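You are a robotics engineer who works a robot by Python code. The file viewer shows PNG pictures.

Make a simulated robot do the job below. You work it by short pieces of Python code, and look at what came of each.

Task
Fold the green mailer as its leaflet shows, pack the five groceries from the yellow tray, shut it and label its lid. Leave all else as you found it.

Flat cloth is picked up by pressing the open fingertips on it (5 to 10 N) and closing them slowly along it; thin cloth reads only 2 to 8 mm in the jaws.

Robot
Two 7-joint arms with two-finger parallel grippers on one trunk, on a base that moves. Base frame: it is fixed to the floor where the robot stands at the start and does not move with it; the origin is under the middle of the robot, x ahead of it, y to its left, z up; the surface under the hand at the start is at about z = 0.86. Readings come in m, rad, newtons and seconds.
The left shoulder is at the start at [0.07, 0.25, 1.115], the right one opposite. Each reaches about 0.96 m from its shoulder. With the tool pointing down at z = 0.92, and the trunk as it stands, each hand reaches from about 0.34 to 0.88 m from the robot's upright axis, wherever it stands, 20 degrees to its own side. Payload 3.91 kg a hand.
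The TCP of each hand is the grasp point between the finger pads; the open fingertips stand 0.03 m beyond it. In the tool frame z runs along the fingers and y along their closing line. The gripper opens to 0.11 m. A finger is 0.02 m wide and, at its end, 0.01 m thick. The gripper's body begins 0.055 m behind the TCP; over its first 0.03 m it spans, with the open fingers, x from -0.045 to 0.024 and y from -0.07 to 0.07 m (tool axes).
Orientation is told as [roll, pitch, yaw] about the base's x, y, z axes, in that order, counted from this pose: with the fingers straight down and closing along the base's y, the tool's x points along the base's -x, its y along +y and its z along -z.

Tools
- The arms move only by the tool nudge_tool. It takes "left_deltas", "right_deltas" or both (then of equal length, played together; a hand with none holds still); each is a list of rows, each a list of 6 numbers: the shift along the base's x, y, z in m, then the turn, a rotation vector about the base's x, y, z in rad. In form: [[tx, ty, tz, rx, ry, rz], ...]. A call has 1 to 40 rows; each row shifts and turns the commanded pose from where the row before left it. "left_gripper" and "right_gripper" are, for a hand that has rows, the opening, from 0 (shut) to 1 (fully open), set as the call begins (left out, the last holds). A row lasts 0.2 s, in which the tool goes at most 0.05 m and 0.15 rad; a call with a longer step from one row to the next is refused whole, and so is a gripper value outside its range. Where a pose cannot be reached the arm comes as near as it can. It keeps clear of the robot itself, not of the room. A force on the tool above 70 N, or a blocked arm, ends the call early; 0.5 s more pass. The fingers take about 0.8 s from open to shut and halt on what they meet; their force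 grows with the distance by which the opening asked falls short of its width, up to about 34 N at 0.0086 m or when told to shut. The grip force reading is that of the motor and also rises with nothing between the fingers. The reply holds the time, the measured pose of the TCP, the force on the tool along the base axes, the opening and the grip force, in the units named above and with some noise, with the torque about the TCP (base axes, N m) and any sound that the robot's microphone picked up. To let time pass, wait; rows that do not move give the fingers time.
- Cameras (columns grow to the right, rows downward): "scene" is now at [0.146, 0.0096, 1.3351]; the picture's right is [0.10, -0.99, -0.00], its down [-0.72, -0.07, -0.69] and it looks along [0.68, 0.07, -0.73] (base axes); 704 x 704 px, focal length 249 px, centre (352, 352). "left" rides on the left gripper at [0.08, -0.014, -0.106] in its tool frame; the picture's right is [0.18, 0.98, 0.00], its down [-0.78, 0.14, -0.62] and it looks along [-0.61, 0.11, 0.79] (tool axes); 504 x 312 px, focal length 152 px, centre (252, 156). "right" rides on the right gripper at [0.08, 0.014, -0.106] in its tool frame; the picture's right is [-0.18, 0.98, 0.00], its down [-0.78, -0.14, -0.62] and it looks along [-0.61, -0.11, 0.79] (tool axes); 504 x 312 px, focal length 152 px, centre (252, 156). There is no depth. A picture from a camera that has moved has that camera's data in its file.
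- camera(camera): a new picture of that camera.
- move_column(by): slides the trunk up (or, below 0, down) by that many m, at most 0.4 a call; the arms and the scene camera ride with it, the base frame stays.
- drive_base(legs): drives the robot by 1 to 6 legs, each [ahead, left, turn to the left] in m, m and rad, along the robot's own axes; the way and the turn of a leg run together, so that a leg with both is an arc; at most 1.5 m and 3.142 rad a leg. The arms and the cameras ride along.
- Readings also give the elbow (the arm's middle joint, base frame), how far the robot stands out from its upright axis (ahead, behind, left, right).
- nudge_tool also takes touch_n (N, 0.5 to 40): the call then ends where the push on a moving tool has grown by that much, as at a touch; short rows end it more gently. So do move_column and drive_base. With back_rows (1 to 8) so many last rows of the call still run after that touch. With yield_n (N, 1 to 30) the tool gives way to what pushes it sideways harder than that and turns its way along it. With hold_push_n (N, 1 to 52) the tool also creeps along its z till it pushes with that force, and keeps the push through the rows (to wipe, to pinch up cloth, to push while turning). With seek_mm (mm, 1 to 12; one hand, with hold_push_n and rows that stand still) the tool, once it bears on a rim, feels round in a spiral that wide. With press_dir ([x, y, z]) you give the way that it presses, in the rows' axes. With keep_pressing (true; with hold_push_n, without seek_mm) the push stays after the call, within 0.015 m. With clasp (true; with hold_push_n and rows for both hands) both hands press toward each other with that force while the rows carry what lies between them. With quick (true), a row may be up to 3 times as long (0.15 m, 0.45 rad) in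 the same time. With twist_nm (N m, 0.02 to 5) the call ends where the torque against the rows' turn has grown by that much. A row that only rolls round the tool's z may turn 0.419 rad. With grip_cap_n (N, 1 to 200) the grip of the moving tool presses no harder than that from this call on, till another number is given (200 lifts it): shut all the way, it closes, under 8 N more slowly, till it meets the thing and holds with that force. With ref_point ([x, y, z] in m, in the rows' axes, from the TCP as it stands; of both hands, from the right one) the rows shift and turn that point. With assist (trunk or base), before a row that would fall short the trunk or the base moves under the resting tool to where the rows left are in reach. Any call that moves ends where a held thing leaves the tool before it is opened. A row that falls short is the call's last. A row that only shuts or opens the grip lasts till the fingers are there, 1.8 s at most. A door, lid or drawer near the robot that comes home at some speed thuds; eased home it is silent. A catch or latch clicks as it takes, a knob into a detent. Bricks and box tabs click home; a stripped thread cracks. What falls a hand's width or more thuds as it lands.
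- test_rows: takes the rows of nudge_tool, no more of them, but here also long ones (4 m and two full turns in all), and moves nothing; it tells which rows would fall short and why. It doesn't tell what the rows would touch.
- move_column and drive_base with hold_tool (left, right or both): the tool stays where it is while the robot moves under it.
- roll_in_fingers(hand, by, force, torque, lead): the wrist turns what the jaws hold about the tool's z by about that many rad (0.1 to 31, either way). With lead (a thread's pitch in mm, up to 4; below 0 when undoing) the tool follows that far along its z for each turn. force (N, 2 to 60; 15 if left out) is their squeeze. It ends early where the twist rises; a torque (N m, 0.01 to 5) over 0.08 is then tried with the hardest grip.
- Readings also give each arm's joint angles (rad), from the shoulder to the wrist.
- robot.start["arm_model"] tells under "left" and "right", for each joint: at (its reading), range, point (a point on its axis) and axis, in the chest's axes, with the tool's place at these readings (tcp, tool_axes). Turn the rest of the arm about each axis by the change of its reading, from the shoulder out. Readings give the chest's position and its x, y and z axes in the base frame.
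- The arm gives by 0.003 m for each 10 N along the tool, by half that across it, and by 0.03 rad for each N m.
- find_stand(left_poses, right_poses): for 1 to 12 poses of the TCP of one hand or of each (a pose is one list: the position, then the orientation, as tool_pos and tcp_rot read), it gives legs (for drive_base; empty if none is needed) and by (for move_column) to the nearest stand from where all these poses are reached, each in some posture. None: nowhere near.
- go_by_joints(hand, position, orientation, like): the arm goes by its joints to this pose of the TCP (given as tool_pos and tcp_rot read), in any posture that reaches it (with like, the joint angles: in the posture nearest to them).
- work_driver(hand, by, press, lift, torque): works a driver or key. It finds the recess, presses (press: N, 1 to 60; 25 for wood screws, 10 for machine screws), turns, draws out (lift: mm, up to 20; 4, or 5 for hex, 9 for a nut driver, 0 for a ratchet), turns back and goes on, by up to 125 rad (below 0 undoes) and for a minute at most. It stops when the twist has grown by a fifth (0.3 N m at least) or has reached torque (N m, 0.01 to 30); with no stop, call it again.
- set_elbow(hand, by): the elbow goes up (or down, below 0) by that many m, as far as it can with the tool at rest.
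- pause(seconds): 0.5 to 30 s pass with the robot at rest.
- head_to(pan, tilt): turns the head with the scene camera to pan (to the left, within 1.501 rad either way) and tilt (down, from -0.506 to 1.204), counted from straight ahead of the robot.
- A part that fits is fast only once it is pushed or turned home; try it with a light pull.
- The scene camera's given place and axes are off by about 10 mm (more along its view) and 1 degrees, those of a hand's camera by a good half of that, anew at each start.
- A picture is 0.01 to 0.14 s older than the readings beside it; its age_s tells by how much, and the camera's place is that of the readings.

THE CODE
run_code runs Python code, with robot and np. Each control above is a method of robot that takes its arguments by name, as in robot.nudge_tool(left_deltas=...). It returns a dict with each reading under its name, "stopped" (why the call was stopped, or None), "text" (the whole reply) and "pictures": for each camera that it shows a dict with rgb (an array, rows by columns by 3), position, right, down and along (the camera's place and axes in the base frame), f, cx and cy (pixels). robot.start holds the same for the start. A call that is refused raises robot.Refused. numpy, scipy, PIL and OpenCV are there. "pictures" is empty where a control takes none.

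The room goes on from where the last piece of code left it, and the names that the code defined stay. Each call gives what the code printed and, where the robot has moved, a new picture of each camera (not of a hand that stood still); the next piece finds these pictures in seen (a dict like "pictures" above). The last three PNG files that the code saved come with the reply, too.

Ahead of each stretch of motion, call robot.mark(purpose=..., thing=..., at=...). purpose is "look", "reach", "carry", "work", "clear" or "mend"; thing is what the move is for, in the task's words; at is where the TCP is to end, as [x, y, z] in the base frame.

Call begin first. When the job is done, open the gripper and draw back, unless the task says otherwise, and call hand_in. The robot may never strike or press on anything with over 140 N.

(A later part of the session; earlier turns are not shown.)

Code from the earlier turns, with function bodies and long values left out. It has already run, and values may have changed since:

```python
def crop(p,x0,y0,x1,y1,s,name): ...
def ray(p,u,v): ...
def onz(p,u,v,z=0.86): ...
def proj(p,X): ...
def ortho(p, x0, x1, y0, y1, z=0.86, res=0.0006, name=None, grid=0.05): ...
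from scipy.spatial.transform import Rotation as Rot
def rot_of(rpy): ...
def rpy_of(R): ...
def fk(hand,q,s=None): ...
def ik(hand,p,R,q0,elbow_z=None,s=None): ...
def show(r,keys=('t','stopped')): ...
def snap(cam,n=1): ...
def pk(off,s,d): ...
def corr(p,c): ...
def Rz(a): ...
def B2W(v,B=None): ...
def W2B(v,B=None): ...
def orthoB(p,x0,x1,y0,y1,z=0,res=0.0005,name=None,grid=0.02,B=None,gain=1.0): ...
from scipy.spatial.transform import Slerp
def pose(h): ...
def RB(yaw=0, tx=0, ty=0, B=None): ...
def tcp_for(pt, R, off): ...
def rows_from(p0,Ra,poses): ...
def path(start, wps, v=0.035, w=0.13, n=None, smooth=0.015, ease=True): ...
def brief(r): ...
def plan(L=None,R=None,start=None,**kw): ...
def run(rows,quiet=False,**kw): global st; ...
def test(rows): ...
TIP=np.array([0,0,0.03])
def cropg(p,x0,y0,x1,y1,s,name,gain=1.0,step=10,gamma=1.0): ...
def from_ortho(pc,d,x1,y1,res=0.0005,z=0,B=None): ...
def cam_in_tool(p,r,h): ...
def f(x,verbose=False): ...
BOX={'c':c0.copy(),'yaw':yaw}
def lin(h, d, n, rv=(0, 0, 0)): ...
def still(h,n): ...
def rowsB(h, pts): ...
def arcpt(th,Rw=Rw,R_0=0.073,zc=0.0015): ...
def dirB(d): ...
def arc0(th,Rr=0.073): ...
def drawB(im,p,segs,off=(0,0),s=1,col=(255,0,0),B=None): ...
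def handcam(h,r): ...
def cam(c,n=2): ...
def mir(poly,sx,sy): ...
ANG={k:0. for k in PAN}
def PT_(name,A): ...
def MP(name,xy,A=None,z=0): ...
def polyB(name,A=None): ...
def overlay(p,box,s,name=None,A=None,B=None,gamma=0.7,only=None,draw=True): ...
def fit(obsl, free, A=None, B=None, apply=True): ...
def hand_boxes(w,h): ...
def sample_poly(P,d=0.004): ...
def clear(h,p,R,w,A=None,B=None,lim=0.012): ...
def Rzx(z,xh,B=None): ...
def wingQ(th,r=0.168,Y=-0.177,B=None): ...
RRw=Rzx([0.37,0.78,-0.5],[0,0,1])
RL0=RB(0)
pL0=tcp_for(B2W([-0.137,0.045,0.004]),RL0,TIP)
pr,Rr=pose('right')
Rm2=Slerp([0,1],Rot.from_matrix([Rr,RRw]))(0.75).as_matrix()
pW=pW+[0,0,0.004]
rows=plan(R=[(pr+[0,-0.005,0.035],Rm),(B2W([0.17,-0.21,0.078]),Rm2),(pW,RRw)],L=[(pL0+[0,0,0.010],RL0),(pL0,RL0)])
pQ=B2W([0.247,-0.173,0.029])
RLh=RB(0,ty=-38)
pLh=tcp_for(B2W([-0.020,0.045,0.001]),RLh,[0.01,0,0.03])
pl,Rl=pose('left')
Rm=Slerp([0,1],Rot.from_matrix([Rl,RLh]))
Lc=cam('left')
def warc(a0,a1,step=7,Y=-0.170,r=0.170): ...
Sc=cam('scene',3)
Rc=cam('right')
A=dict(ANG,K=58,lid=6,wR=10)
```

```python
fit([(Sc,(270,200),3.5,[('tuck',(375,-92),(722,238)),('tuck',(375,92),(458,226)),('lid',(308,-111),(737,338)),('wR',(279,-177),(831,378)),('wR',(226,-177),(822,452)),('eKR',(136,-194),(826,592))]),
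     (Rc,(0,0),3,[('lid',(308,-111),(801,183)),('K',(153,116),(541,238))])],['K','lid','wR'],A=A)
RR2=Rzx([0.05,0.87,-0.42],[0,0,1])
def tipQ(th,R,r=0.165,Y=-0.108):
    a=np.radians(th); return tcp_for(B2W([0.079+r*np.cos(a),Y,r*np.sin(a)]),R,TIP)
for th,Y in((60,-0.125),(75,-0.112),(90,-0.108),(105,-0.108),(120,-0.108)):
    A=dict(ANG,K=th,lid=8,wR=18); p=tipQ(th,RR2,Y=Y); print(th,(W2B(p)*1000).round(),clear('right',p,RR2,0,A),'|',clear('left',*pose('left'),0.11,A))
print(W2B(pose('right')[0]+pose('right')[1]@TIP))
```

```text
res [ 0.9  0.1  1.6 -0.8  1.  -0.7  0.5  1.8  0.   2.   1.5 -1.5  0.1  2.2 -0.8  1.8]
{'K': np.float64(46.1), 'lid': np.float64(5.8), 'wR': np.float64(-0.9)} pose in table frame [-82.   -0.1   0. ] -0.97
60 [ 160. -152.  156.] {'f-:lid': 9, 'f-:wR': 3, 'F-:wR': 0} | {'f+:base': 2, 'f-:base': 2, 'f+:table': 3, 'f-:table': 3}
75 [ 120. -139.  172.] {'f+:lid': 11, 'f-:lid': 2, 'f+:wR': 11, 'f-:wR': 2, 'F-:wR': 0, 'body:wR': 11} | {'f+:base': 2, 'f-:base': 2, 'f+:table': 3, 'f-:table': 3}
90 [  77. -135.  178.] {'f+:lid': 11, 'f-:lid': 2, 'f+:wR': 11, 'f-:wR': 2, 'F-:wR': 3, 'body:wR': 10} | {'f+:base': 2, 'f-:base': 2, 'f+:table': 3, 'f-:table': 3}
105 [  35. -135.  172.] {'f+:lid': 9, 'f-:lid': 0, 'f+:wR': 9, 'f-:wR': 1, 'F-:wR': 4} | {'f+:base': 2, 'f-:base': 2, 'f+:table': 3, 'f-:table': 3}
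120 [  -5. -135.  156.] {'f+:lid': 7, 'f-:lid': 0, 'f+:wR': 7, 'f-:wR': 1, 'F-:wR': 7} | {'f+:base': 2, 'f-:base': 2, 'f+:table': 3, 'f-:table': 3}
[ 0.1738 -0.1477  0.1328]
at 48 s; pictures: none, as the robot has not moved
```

```python
fit([(Sc,(270,200),3.5,[('tuck',(375,-92),(722,238)),('tuck',(375,92),(458,226)),('lid',(308,-111),(737,338)),('wR',(279,-177),(831,378)),('wR',(226,-177),(822,452)),('eKR',(136,-194),(826,592))]),
     (Rc,(0,0),3,[('lid',(308,-111),(801,183)),('K',(153,116),(541,238))])],['K','lid','wR'],A=dict(ANG,wR=45))
overlay(Sc,(370,240,570,420),6,'a.png')
overlay(Rc,(100,0,330,200),6,'b.png')
```

```text
res [ 0.9  0.1  1.6 -0.8  1.  -0.7  0.5 -1.3 -0.3  0.7  1.4 -1.5  0.2  2.3 -0.3  1.9]
{'K': np.float64(45.4), 'lid': np.float64(6.8), 'wR': np.float64(48.9)} pose in table frame [-82.   -0.1   0. ] -0.97
at 48 s; pictures: a.png, b.png
```

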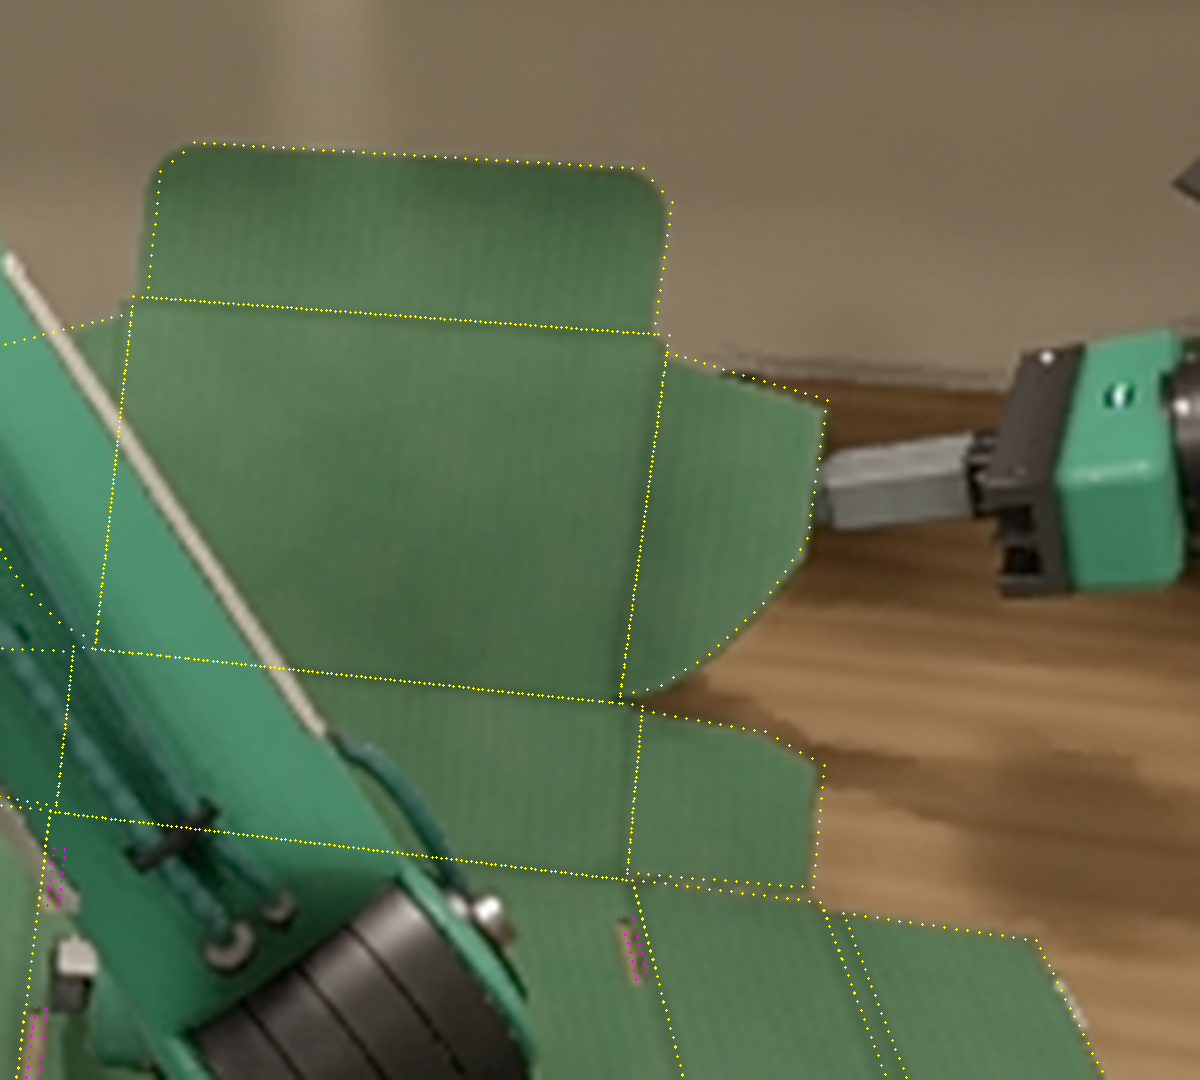

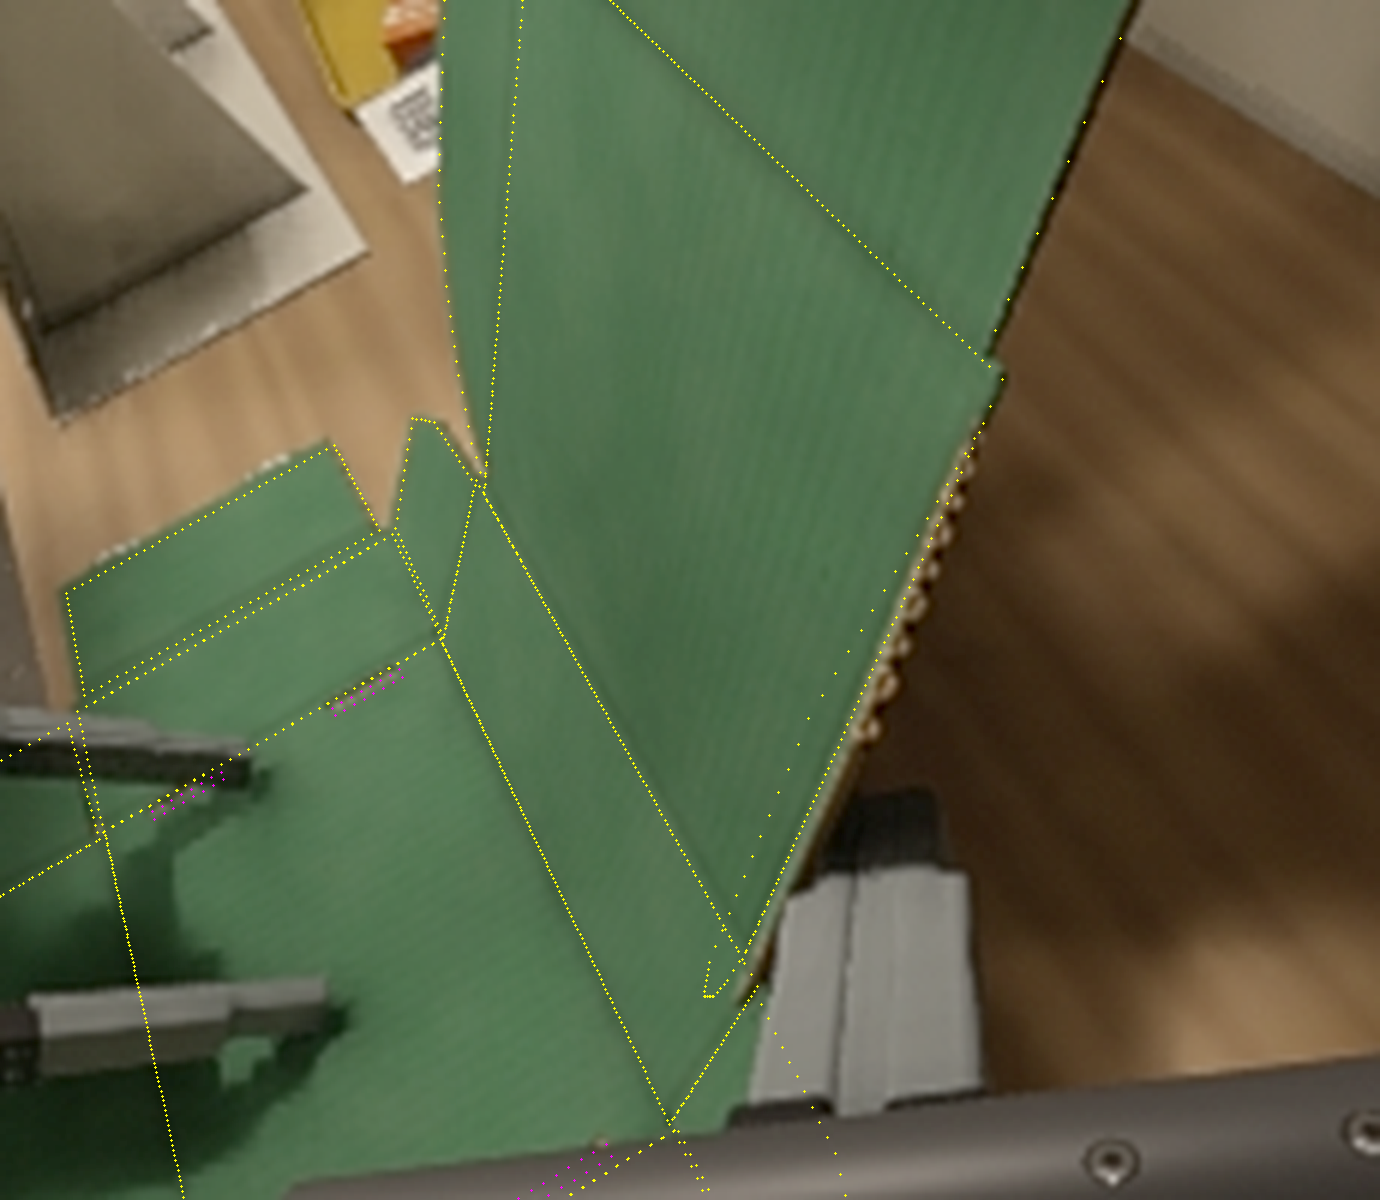

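```python
ANG.update(K=45,lid=6,wR=45)
pr,Rr=pose('right')
p1=wingQ(50,r=0.172,Y=-0.182,B=BOX); p2=wingQ(50,r=0.175,Y=-0.212,B=BOX)+Rz(BOX['yaw'])@np.array([-0.006,0,0.006])
Rt=Rr@Rot.from_rotvec([0,0,0.3]).as_matrix()
print((Rz(BOX['yaw']).T@Rt).round(2))
robot.mark(purpose='mend',thing='green mailer: take the bent wing between the fingers',at=p2.tolist())
r=run(plan(R=[(p1,Rr),(p2,Rt)],v=0.014))
Sc=cam('scene',3); Rc=cam('right')
A=dict(ANG,K=36,lid=0,wR=36)
overlay(Sc,(370,240,570,420),6,'a.png',A=A)
overlay(Rc,(60,0,360,200),5,'b.png',A=A)
```

```text
[[ 0.48  0.8   0.37]
 [ 0.3  -0.55  0.78]
 [ 0.83 -0.26 -0.5 ]]
t=49.8 stopped=None
 left: B=[-29.4  44.8  30.9] rpy=[  0.  -39.4  11.2] F_B=[ 1.2  3.7 26. ] T_B=[-0.03 -0.41  0.05] w=0.1099 g=0.1 elb=[0.42 0.28 1.3 ]
 right: B=[ 186.2 -210.2  138.6] rpy=[ -27.4   55.7 -136.4] F_B=[ 0.2 -0.4 -0.6] T_B=[ 0.03 -0.04 -0.01] w=0.0002 g=19.8 elb=[ 0.39 -0.47  1.02]
 >> right joints allow a turn about the tool's z of: [4.363, -2.269]
at 50 s; pictures: scene, right, a.png, b.png
```

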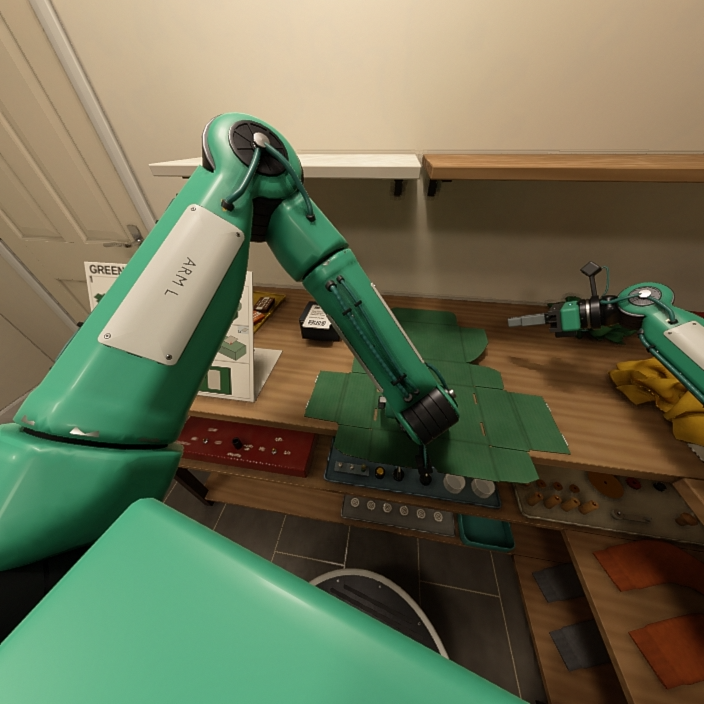

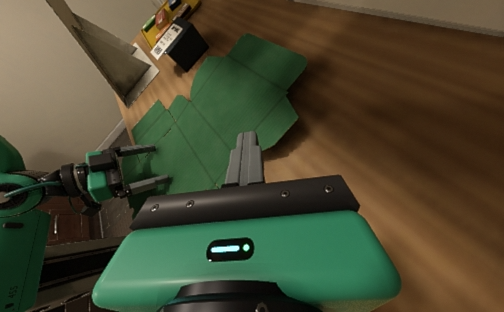

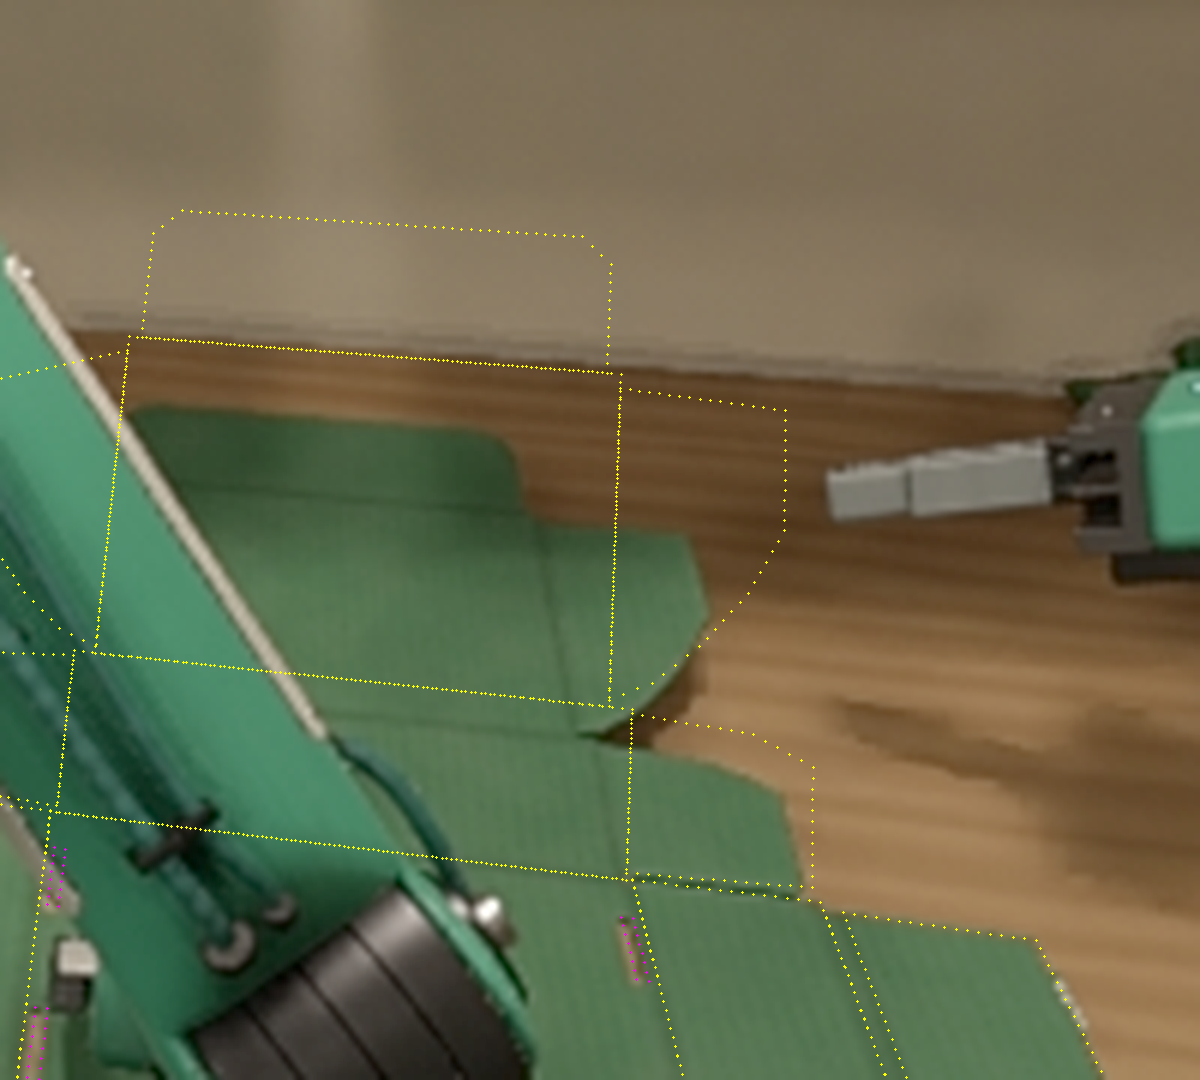

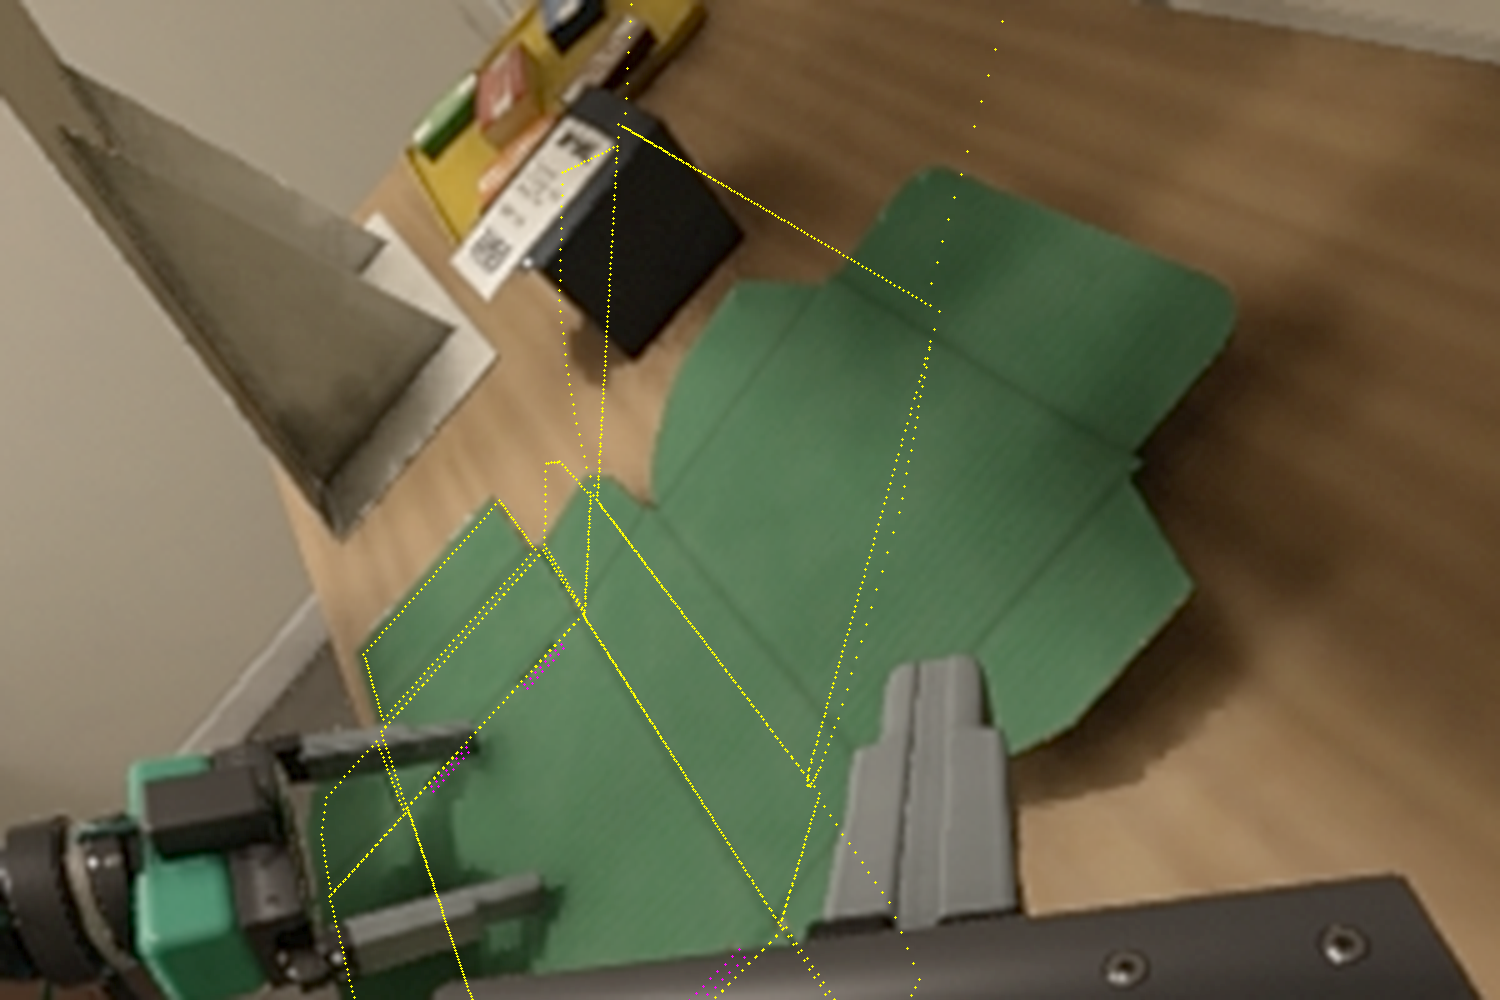

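```python
fit([(Sc,(370,240),6,[('tuck',(375,-92),(485,431)),('lid',(308,-111),(531,513)),('wR',(279,-177),(688,537)),('wR',(226,-177),(708,617)),('eKR',(136,-194),(781,795)),('K',(153,-116),(590,737))]),
     (Rc,(60,0),5,[('lid',(308,-111),(1143,464)),('wR',(279,-177),(1194,586)),('wR',(226,-177),(1075,723)),('wL',(279,177),(738,282)),('K',(153,116),(655,510))])],['K','lid','wR'],A=dict(ANG,K=10,lid=0,wR=10))
overlay(Rc,(60,0,360,200),5,'b.png')
print(MP('wR',(250,-177)),MP('lid',(250,-111)),MP('K',(153,-111)))
```

```text
res [ 1.1 -0.7  1.8 -0.3  0.9 -1.5  1.  -2.1  0.4 -0.7  0.5  0.6  0.3  0.3  1.4  0.5  1.6 -0.9  1.7  0.5  0.7  1. ]
{'K': np.float64(8.5), 'lid': np.float64(-1.9), 'wR': np.float64(20.0)} pose in table frame [-82.   -0.1   0. ] -0.97
[ 0.246  -0.173   0.0445] [ 0.2485 -0.111   0.0221] [ 0.1522 -0.111   0.0109]
at 50 s; pictures: b.png
```

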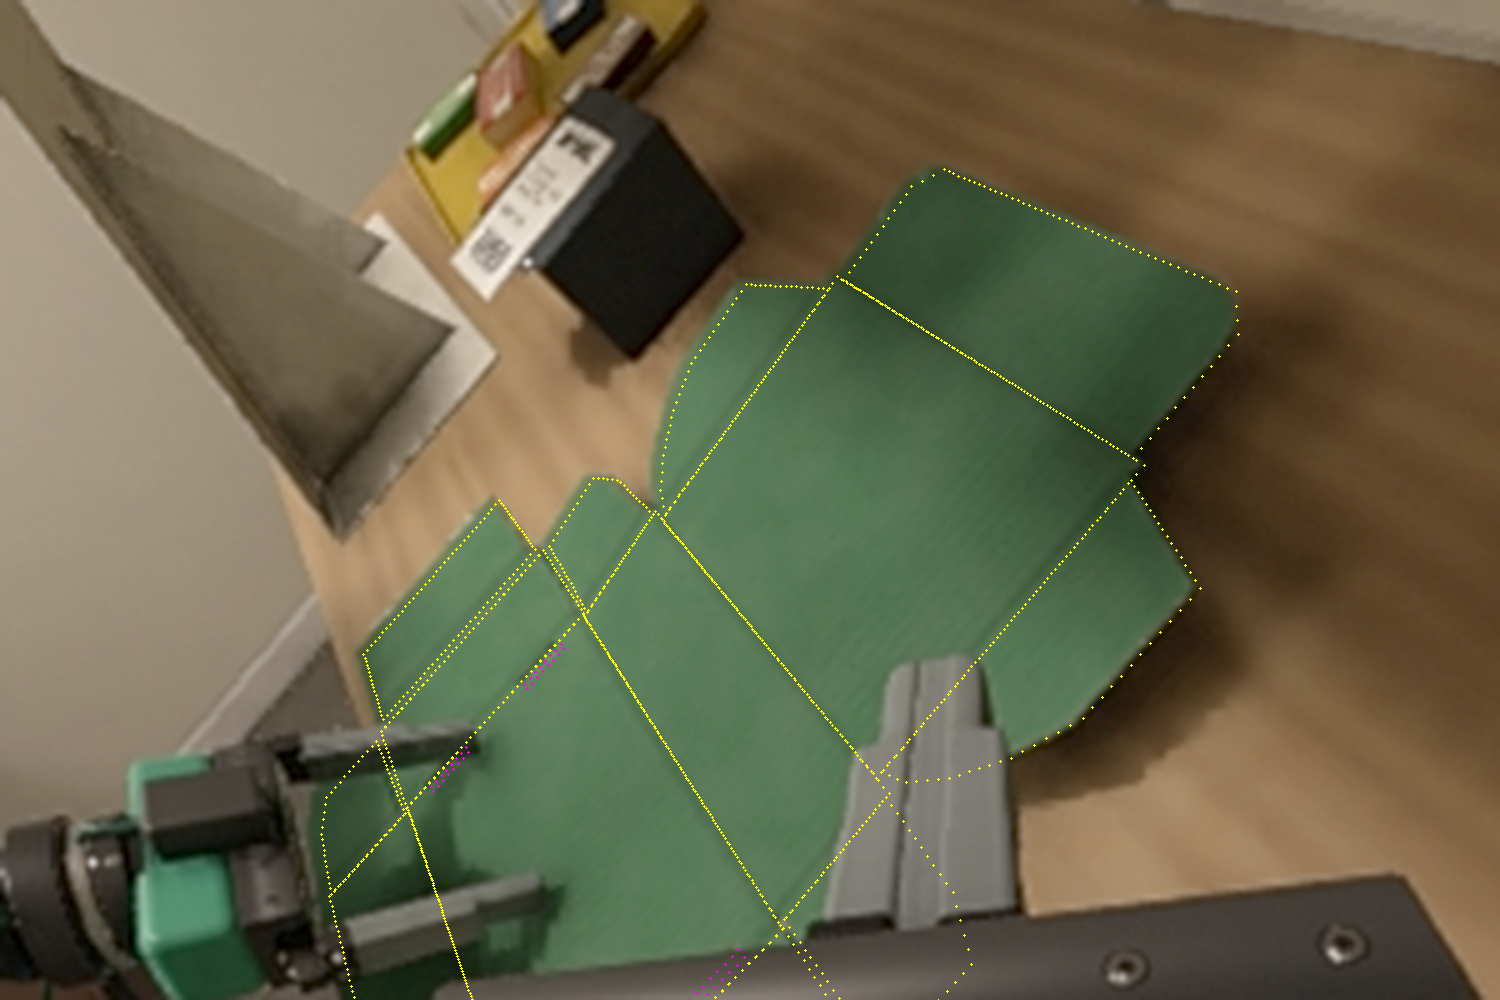

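```python
RA=Rzx([0.25,0.83,-0.5],[0,0,1]); RR2=Rzx([0.03,0.88,-0.42],[0,0,1])
sl=Slerp([0,1],Rot.from_matrix([RA,RR2]))
def Rth(th): return sl(np.clip((th-15)/45,0,1)).as_matrix()
r_=0.155
ent=[(tcp_for(B2W([0.222,-0.200,0.030]),RA,TIP),RA),(tcp_for(B2W([0.227,-0.180,0.014]),RA,TIP),RA),(tcp_for(B2W([0.234,-0.135,0.013]),RA,TIP),RA),(tipQ(8,RA,r_,-0.115),RA),(tipQ(15,RA,r_,-0.103),RA)]
for p,R in ent: print((W2B(p)*1000).round(),clear('right',p,R,0))
for th in(30,60,90,116):
    A=dict(ANG,K=th+1,lid=6,wR=20); p=tipQ(th,Rth(th),r_,-0.103); print(th,clear('right',p,Rth(th),0,A),'|',clear('left',*pose('left'),0.11,A,lim=0.02))
arc=[(tipQ(th,Rth(th),r_,-0.103),Rth(th)) for th in np.linspace(15,116,14)[1:]]
rows=plan(R=ent,v=0.024,smooth=0.008); test(rows); test(plan(R=ent+arc,v=0.025))
```

```text
[ 215. -225.   45.] {}
[ 220. -205.   29.] {'f+:table': 7, 'f-:table': 7}
[ 227. -160.   28.] {'f+:wR': 1, 'f-:wR': -1, 'F+:wR': -5, 'F-:wR': -7, 'f+:table': 6, 'f-:table': 6}
[ 225. -140.   37.] {'f+:lid': 4, 'f-:lid': 2, 'f+:wR': -5, 'f-:wR': -5, 'F+:wR': -6, 'F-:wR': -3}
[ 221. -128.   55.] {'f+:lid': 11, 'f-:lid': 12, 'f+:wR': 10}
30 {'f+:lid': -1, 'f-:lid': -5, 'F+:lid': 11, 'F-:lid': 12, 'f+:wR': -2, 'f-:wR': -5, 'F+:wR': -8, 'F-:wR': -7, 'body:wR': 2} | {'f+:base': 2, 'f-:base': 2, 'f+:sL': 13, 'f+:table': 3, 'f-:table': 3}
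60 {'f+:lid': 5, 'f-:lid': -2, 'F+:lid': 10, 'F-:lid': 10, 'f+:wR': 5, 'f-:wR': -3, 'F+:wR': 6, 'F-:wR': -5, 'body:wR': -2} | {'f+:base': 2, 'f-:base': 2, 'f+:sL': 13, 'f+:table': 3, 'f-:table': 3}
90 {'f+:lid': 10, 'f-:lid': 0, 'F-:lid': 9, 'f+:wR': 10, 'f-:wR': 0, 'F-:wR': 1, 'body:wR': 3} | {'f+:base': 2, 'f-:base': 2, 'f+:sL': 13, 'f+:table': 3, 'f-:table': 3}
116 {'f+:lid': 6, 'f-:lid': -1, 'f+:wR': 7, 'f-:wR': 0, 'F-:wR': 4, 'body:wR': 12} | {'f+:base': 2, 'f-:base': 2, 'f+:sL': 13, 'f+:table': 3, 'f-:table': 3}
{'right_deltas': 10} every row is in reach
{'right_deltas': 21} every row is in reach
at 50 s; pictures: scene
```

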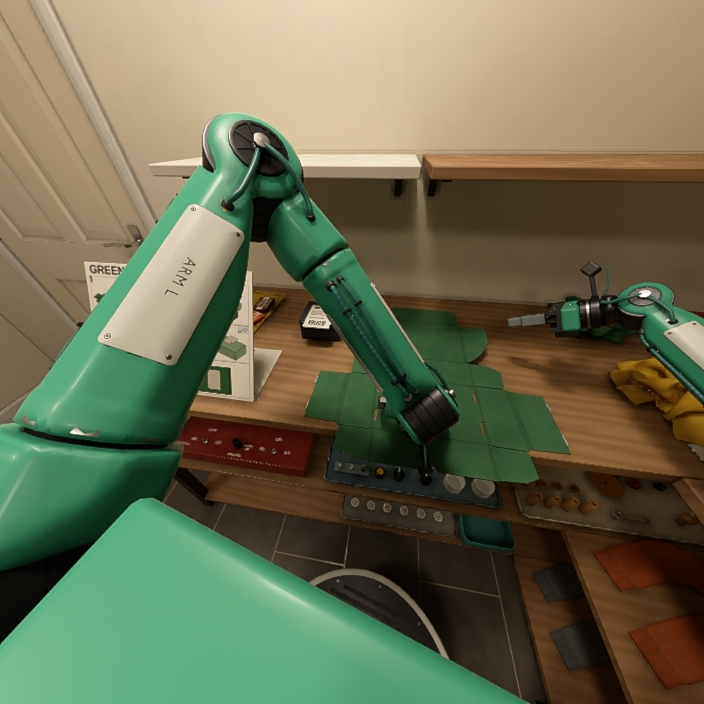

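```python
Yt=-0.111
ent[-2]=(tipQ(7,RA,r_,-0.120),RA); ent[-1]=(tipQ(14,RA,r_,Yt),RA)
arc=[(tipQ(th,Rth(th),r_,Yt),Rth(th)) for th in np.linspace(14,117,14)[1:]]
robot.mark(purpose='reach',thing='green mailer: under the lid',at=ent[2][0].tolist())
r=run(plan(R=ent[:3],v=0.024,smooth=0.008),quiet=True)
robot.mark(purpose='work',thing='green mailer: fold the back wall up and over',at=arc[-1][0].tolist())
rows=plan(R=ent[3:]+arc,v=0.022,smooth=0.006); rows['right_deltas']+=[[0.]*6]*2
r=run(rows)
Sc=cam('scene',3); Rc=cam('right')
A=dict(ANG,K=118,lid=6,wR=20)
overlay(Sc,(290,220,620,490),4,'a.png',A=A)
overlay(Rc,(0,0,504,230),3,'b.png',A=A)
```

```text
t=55.8 stopped=None
 left: B=[-29.4  44.8  30.9] rpy=[  0.  -39.4  11.2] F_B=[ 1.3  5.  25.4] T_B=[-0.01 -0.32  0.01] w=0.11 g=0.1 elb=[0.42 0.28 1.3 ]
 right: B=[   7.7 -137.   151.8] rpy=[  0.6  64.8 -80.6] F_B=[ 1.3 -1.3  0.7] T_B=[ 0.01 -0.02 -0.06] w=0.0002 g=19.6 elb=[ 0.33 -0.53  0.99]
 >> right joints allow a turn about the tool's z of: [4.887, -2.094]
at 56 s; pictures: scene, right, a.png, b.png
```

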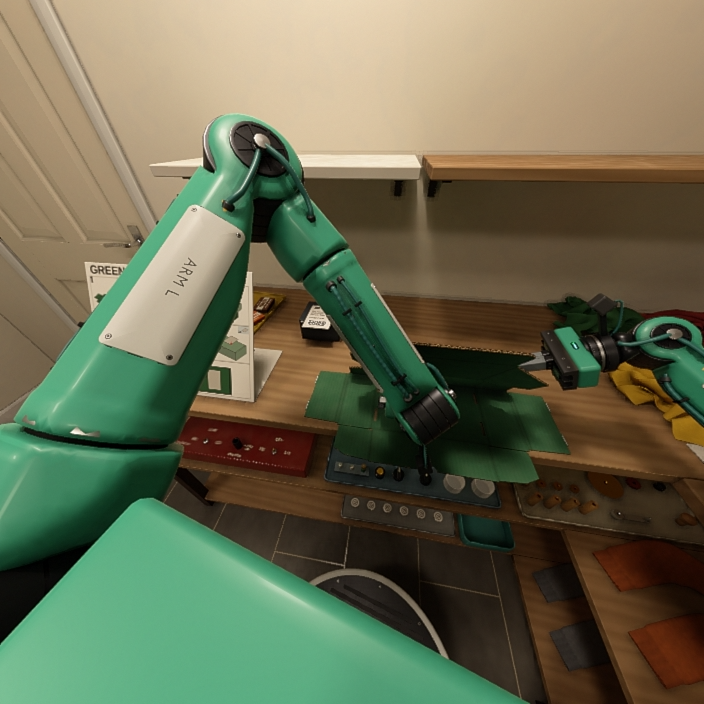

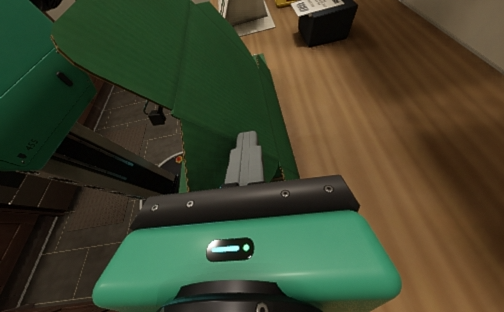

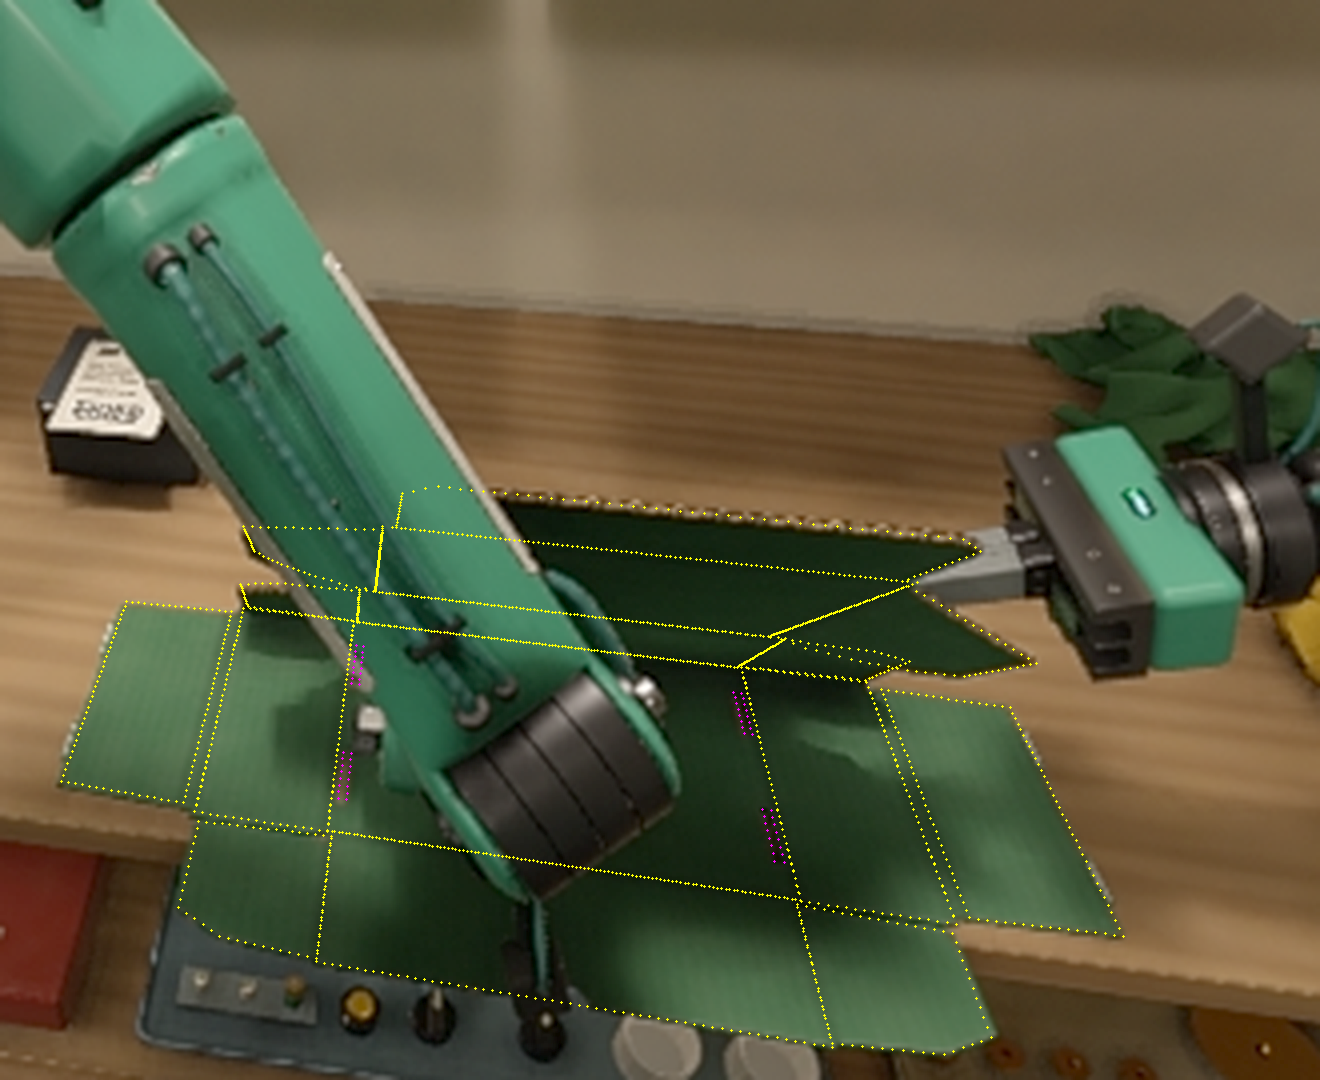

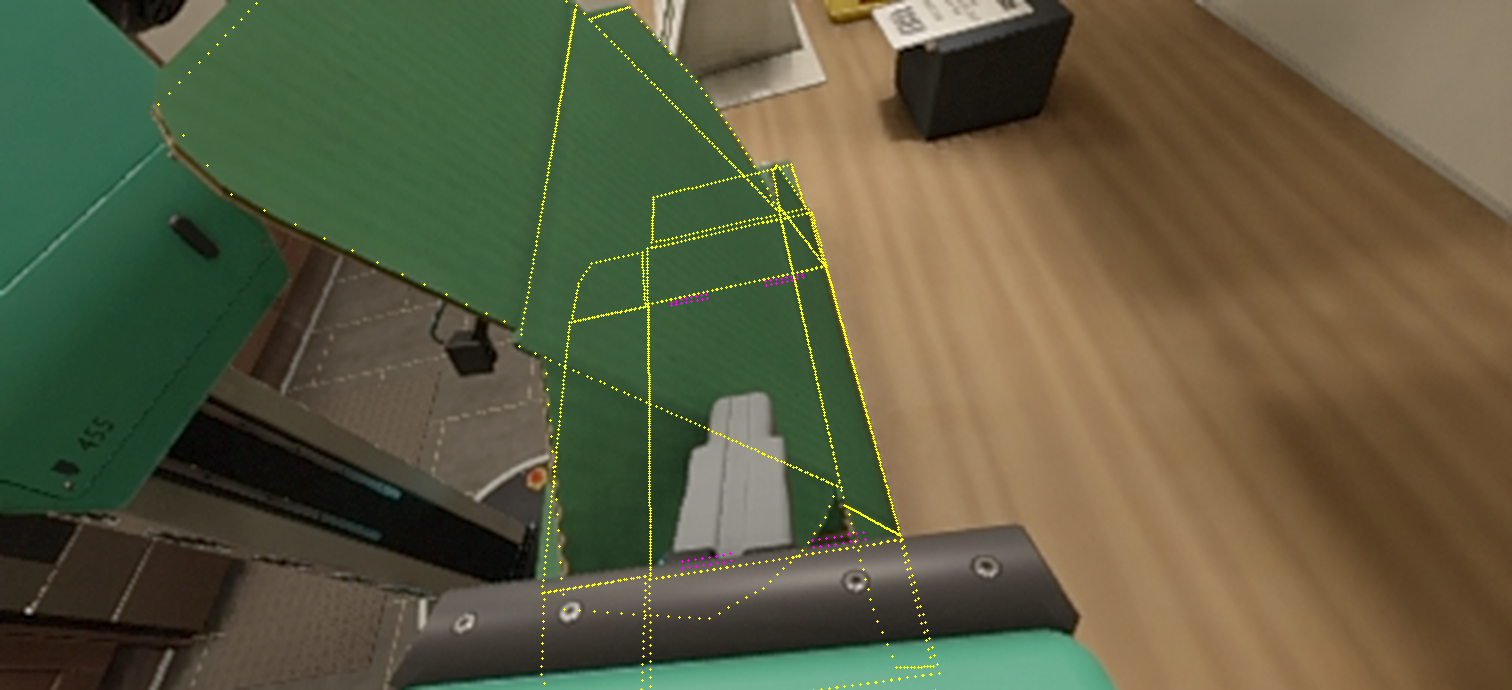

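```python
robot.mark(purpose='clear',thing='green mailer: let the back wall spring back',at=tipQ(76,RR2,r_,Yt).tolist())
rows=plan(R=[(tipQ(th,RR2,r_,Yt),RR2) for th in(108,98,88,76)],v=0.022,smooth=0.006); rows['right_deltas']+=[[0.]*6]*2
r=run(rows)
Sc=cam('scene',3); Rc=cam('right')
A=dict(ANG,K=90,lid=0,wR=20)
overlay(Sc,(290,220,620,490),4,'a.png',A=A)
overlay(Rc,(0,0,504,230),3,'b.png',A=A)
```

```text
t=57.7 stopped=None
 left: B=[-29.4  44.8  30.9] rpy=[  0.  -39.4  11.2] F_B=[ 1.9  4.  25.1] T_B=[-0.04 -0.33  0.07] w=0.11 g=0.0 elb=[0.42 0.28 1.3 ]
 right: B=[ 116.  -137.2  163.2] rpy=[ -0.2  64.2 -80.3] F_B=[ 0.8  0.5 -0.8] T_B=[ 0.   -0.03 -0.02] w=0.0002 g=19.8 elb=[ 0.4  -0.45  1.01]
 >> right joints allow a turn about the tool's z of: [4.887, -1.92]
at 58 s; pictures: scene, right, a.png, b.png
```

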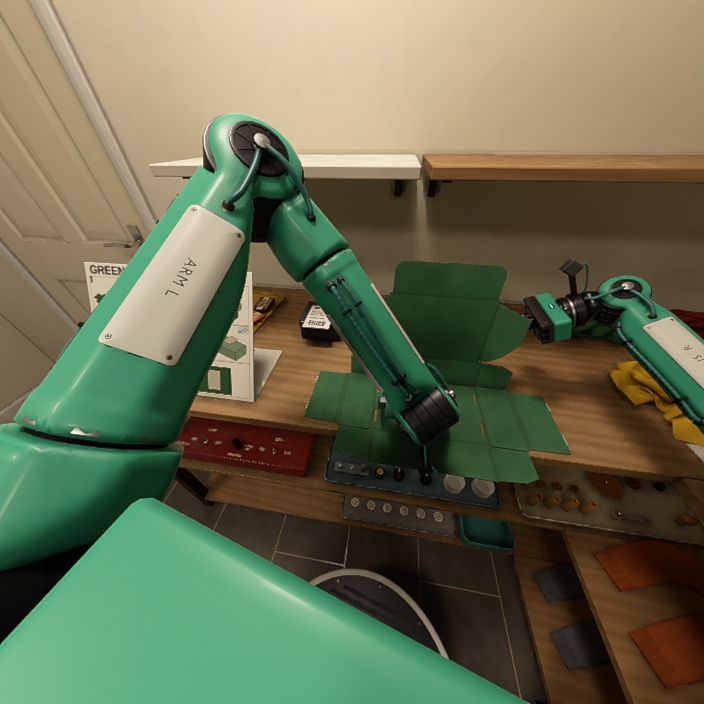

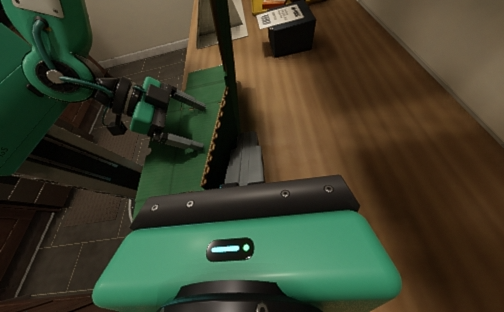

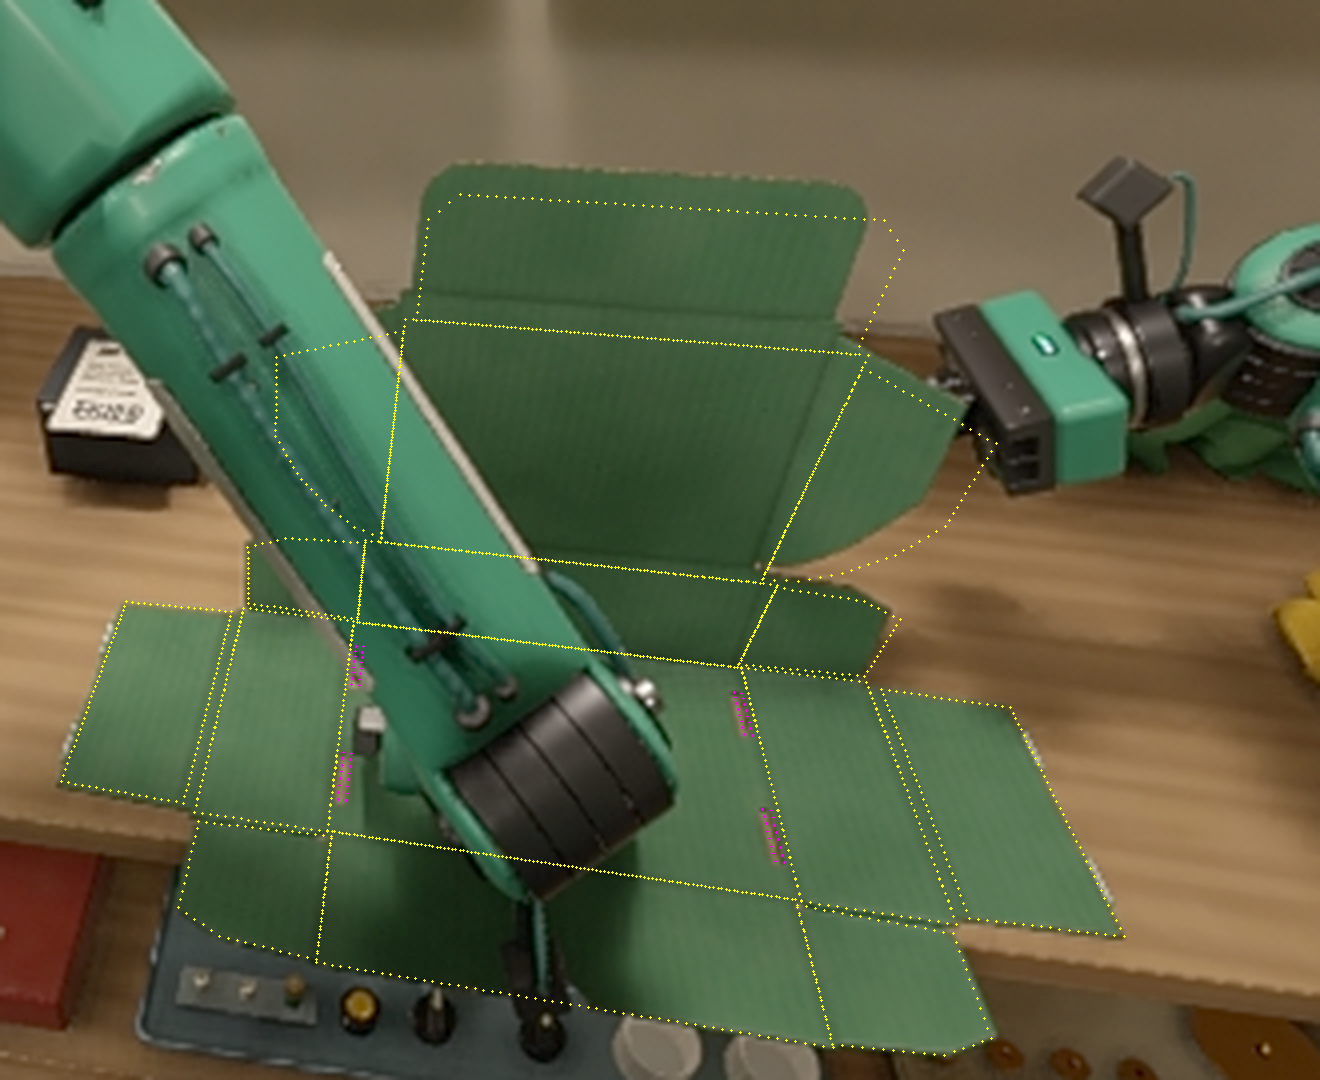

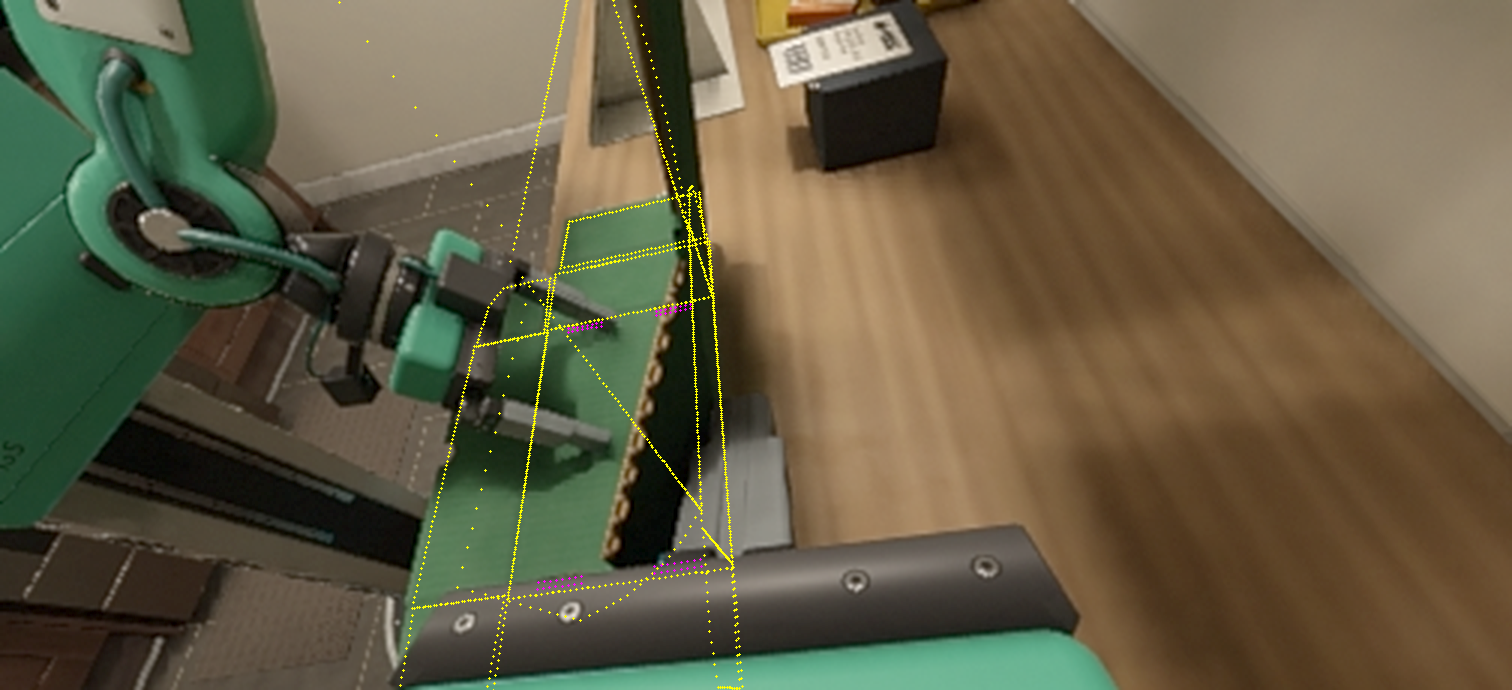

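```python
r=robot.pause(seconds=1.5); st=r; brief(r)
rows=plan(R=[(tipQ(th,Rth(th),r_,Yt),Rth(th)) for th in(68,60,52)],v=0.022,smooth=0.006); rows['right_deltas']+=[[0.]*6]*4
r=run(rows)
Sc=cam('scene',3); Rc=cam('right')
A=dict(ANG,K=60,lid=0,wR=20)
overlay(Sc,(290,220,620,490),4,'a.png',A=A)
overlay(Rc,(0,0,504,230),3,'b.png',A=A)
```

```text
t=59.2 stopped=None
 left: B=[-29.4  44.7  30.9] rpy=[  0.  -39.4  11.2] F_B=[ 1.4  3.6 24.9] T_B=[-0.01 -0.32  0.04] w=0.11 g=0.1 elb=[0.42 0.28 1.3 ]
 right: B=[ 115.9 -137.4  163.4] rpy=[ -0.2  64.2 -80.3] F_B=[-0.4 -0.2 -0.9] T_B=[-0.01  0.01 -0.05] w=0.0002 g=19.5 elb=[ 0.4  -0.45  1.01]
t=60.9 stopped=None
 left: B=[-29.4  44.7  30.9] rpy=[  0.  -39.4  11.2] F_B=[ 1.6  3.6 25.1] T_B=[-0.07 -0.35  0.03] w=0.11 g=0.1 elb=[0.42 0.28 1.3 ]
 right: B=[ 172.3 -138.2  135.1] rpy=[ -0.5  64.1 -83.9] F_B=[-0.8 -0.5 -0.1] T_B=[ 0.    0.01 -0.03] w=0.0002 g=19.6 elb=[ 0.42 -0.41  1.01]
 >> right joints allow a turn about the tool's z of: [4.887, -1.745]
at 61 s; pictures: scene, right, a.png, b.png
```

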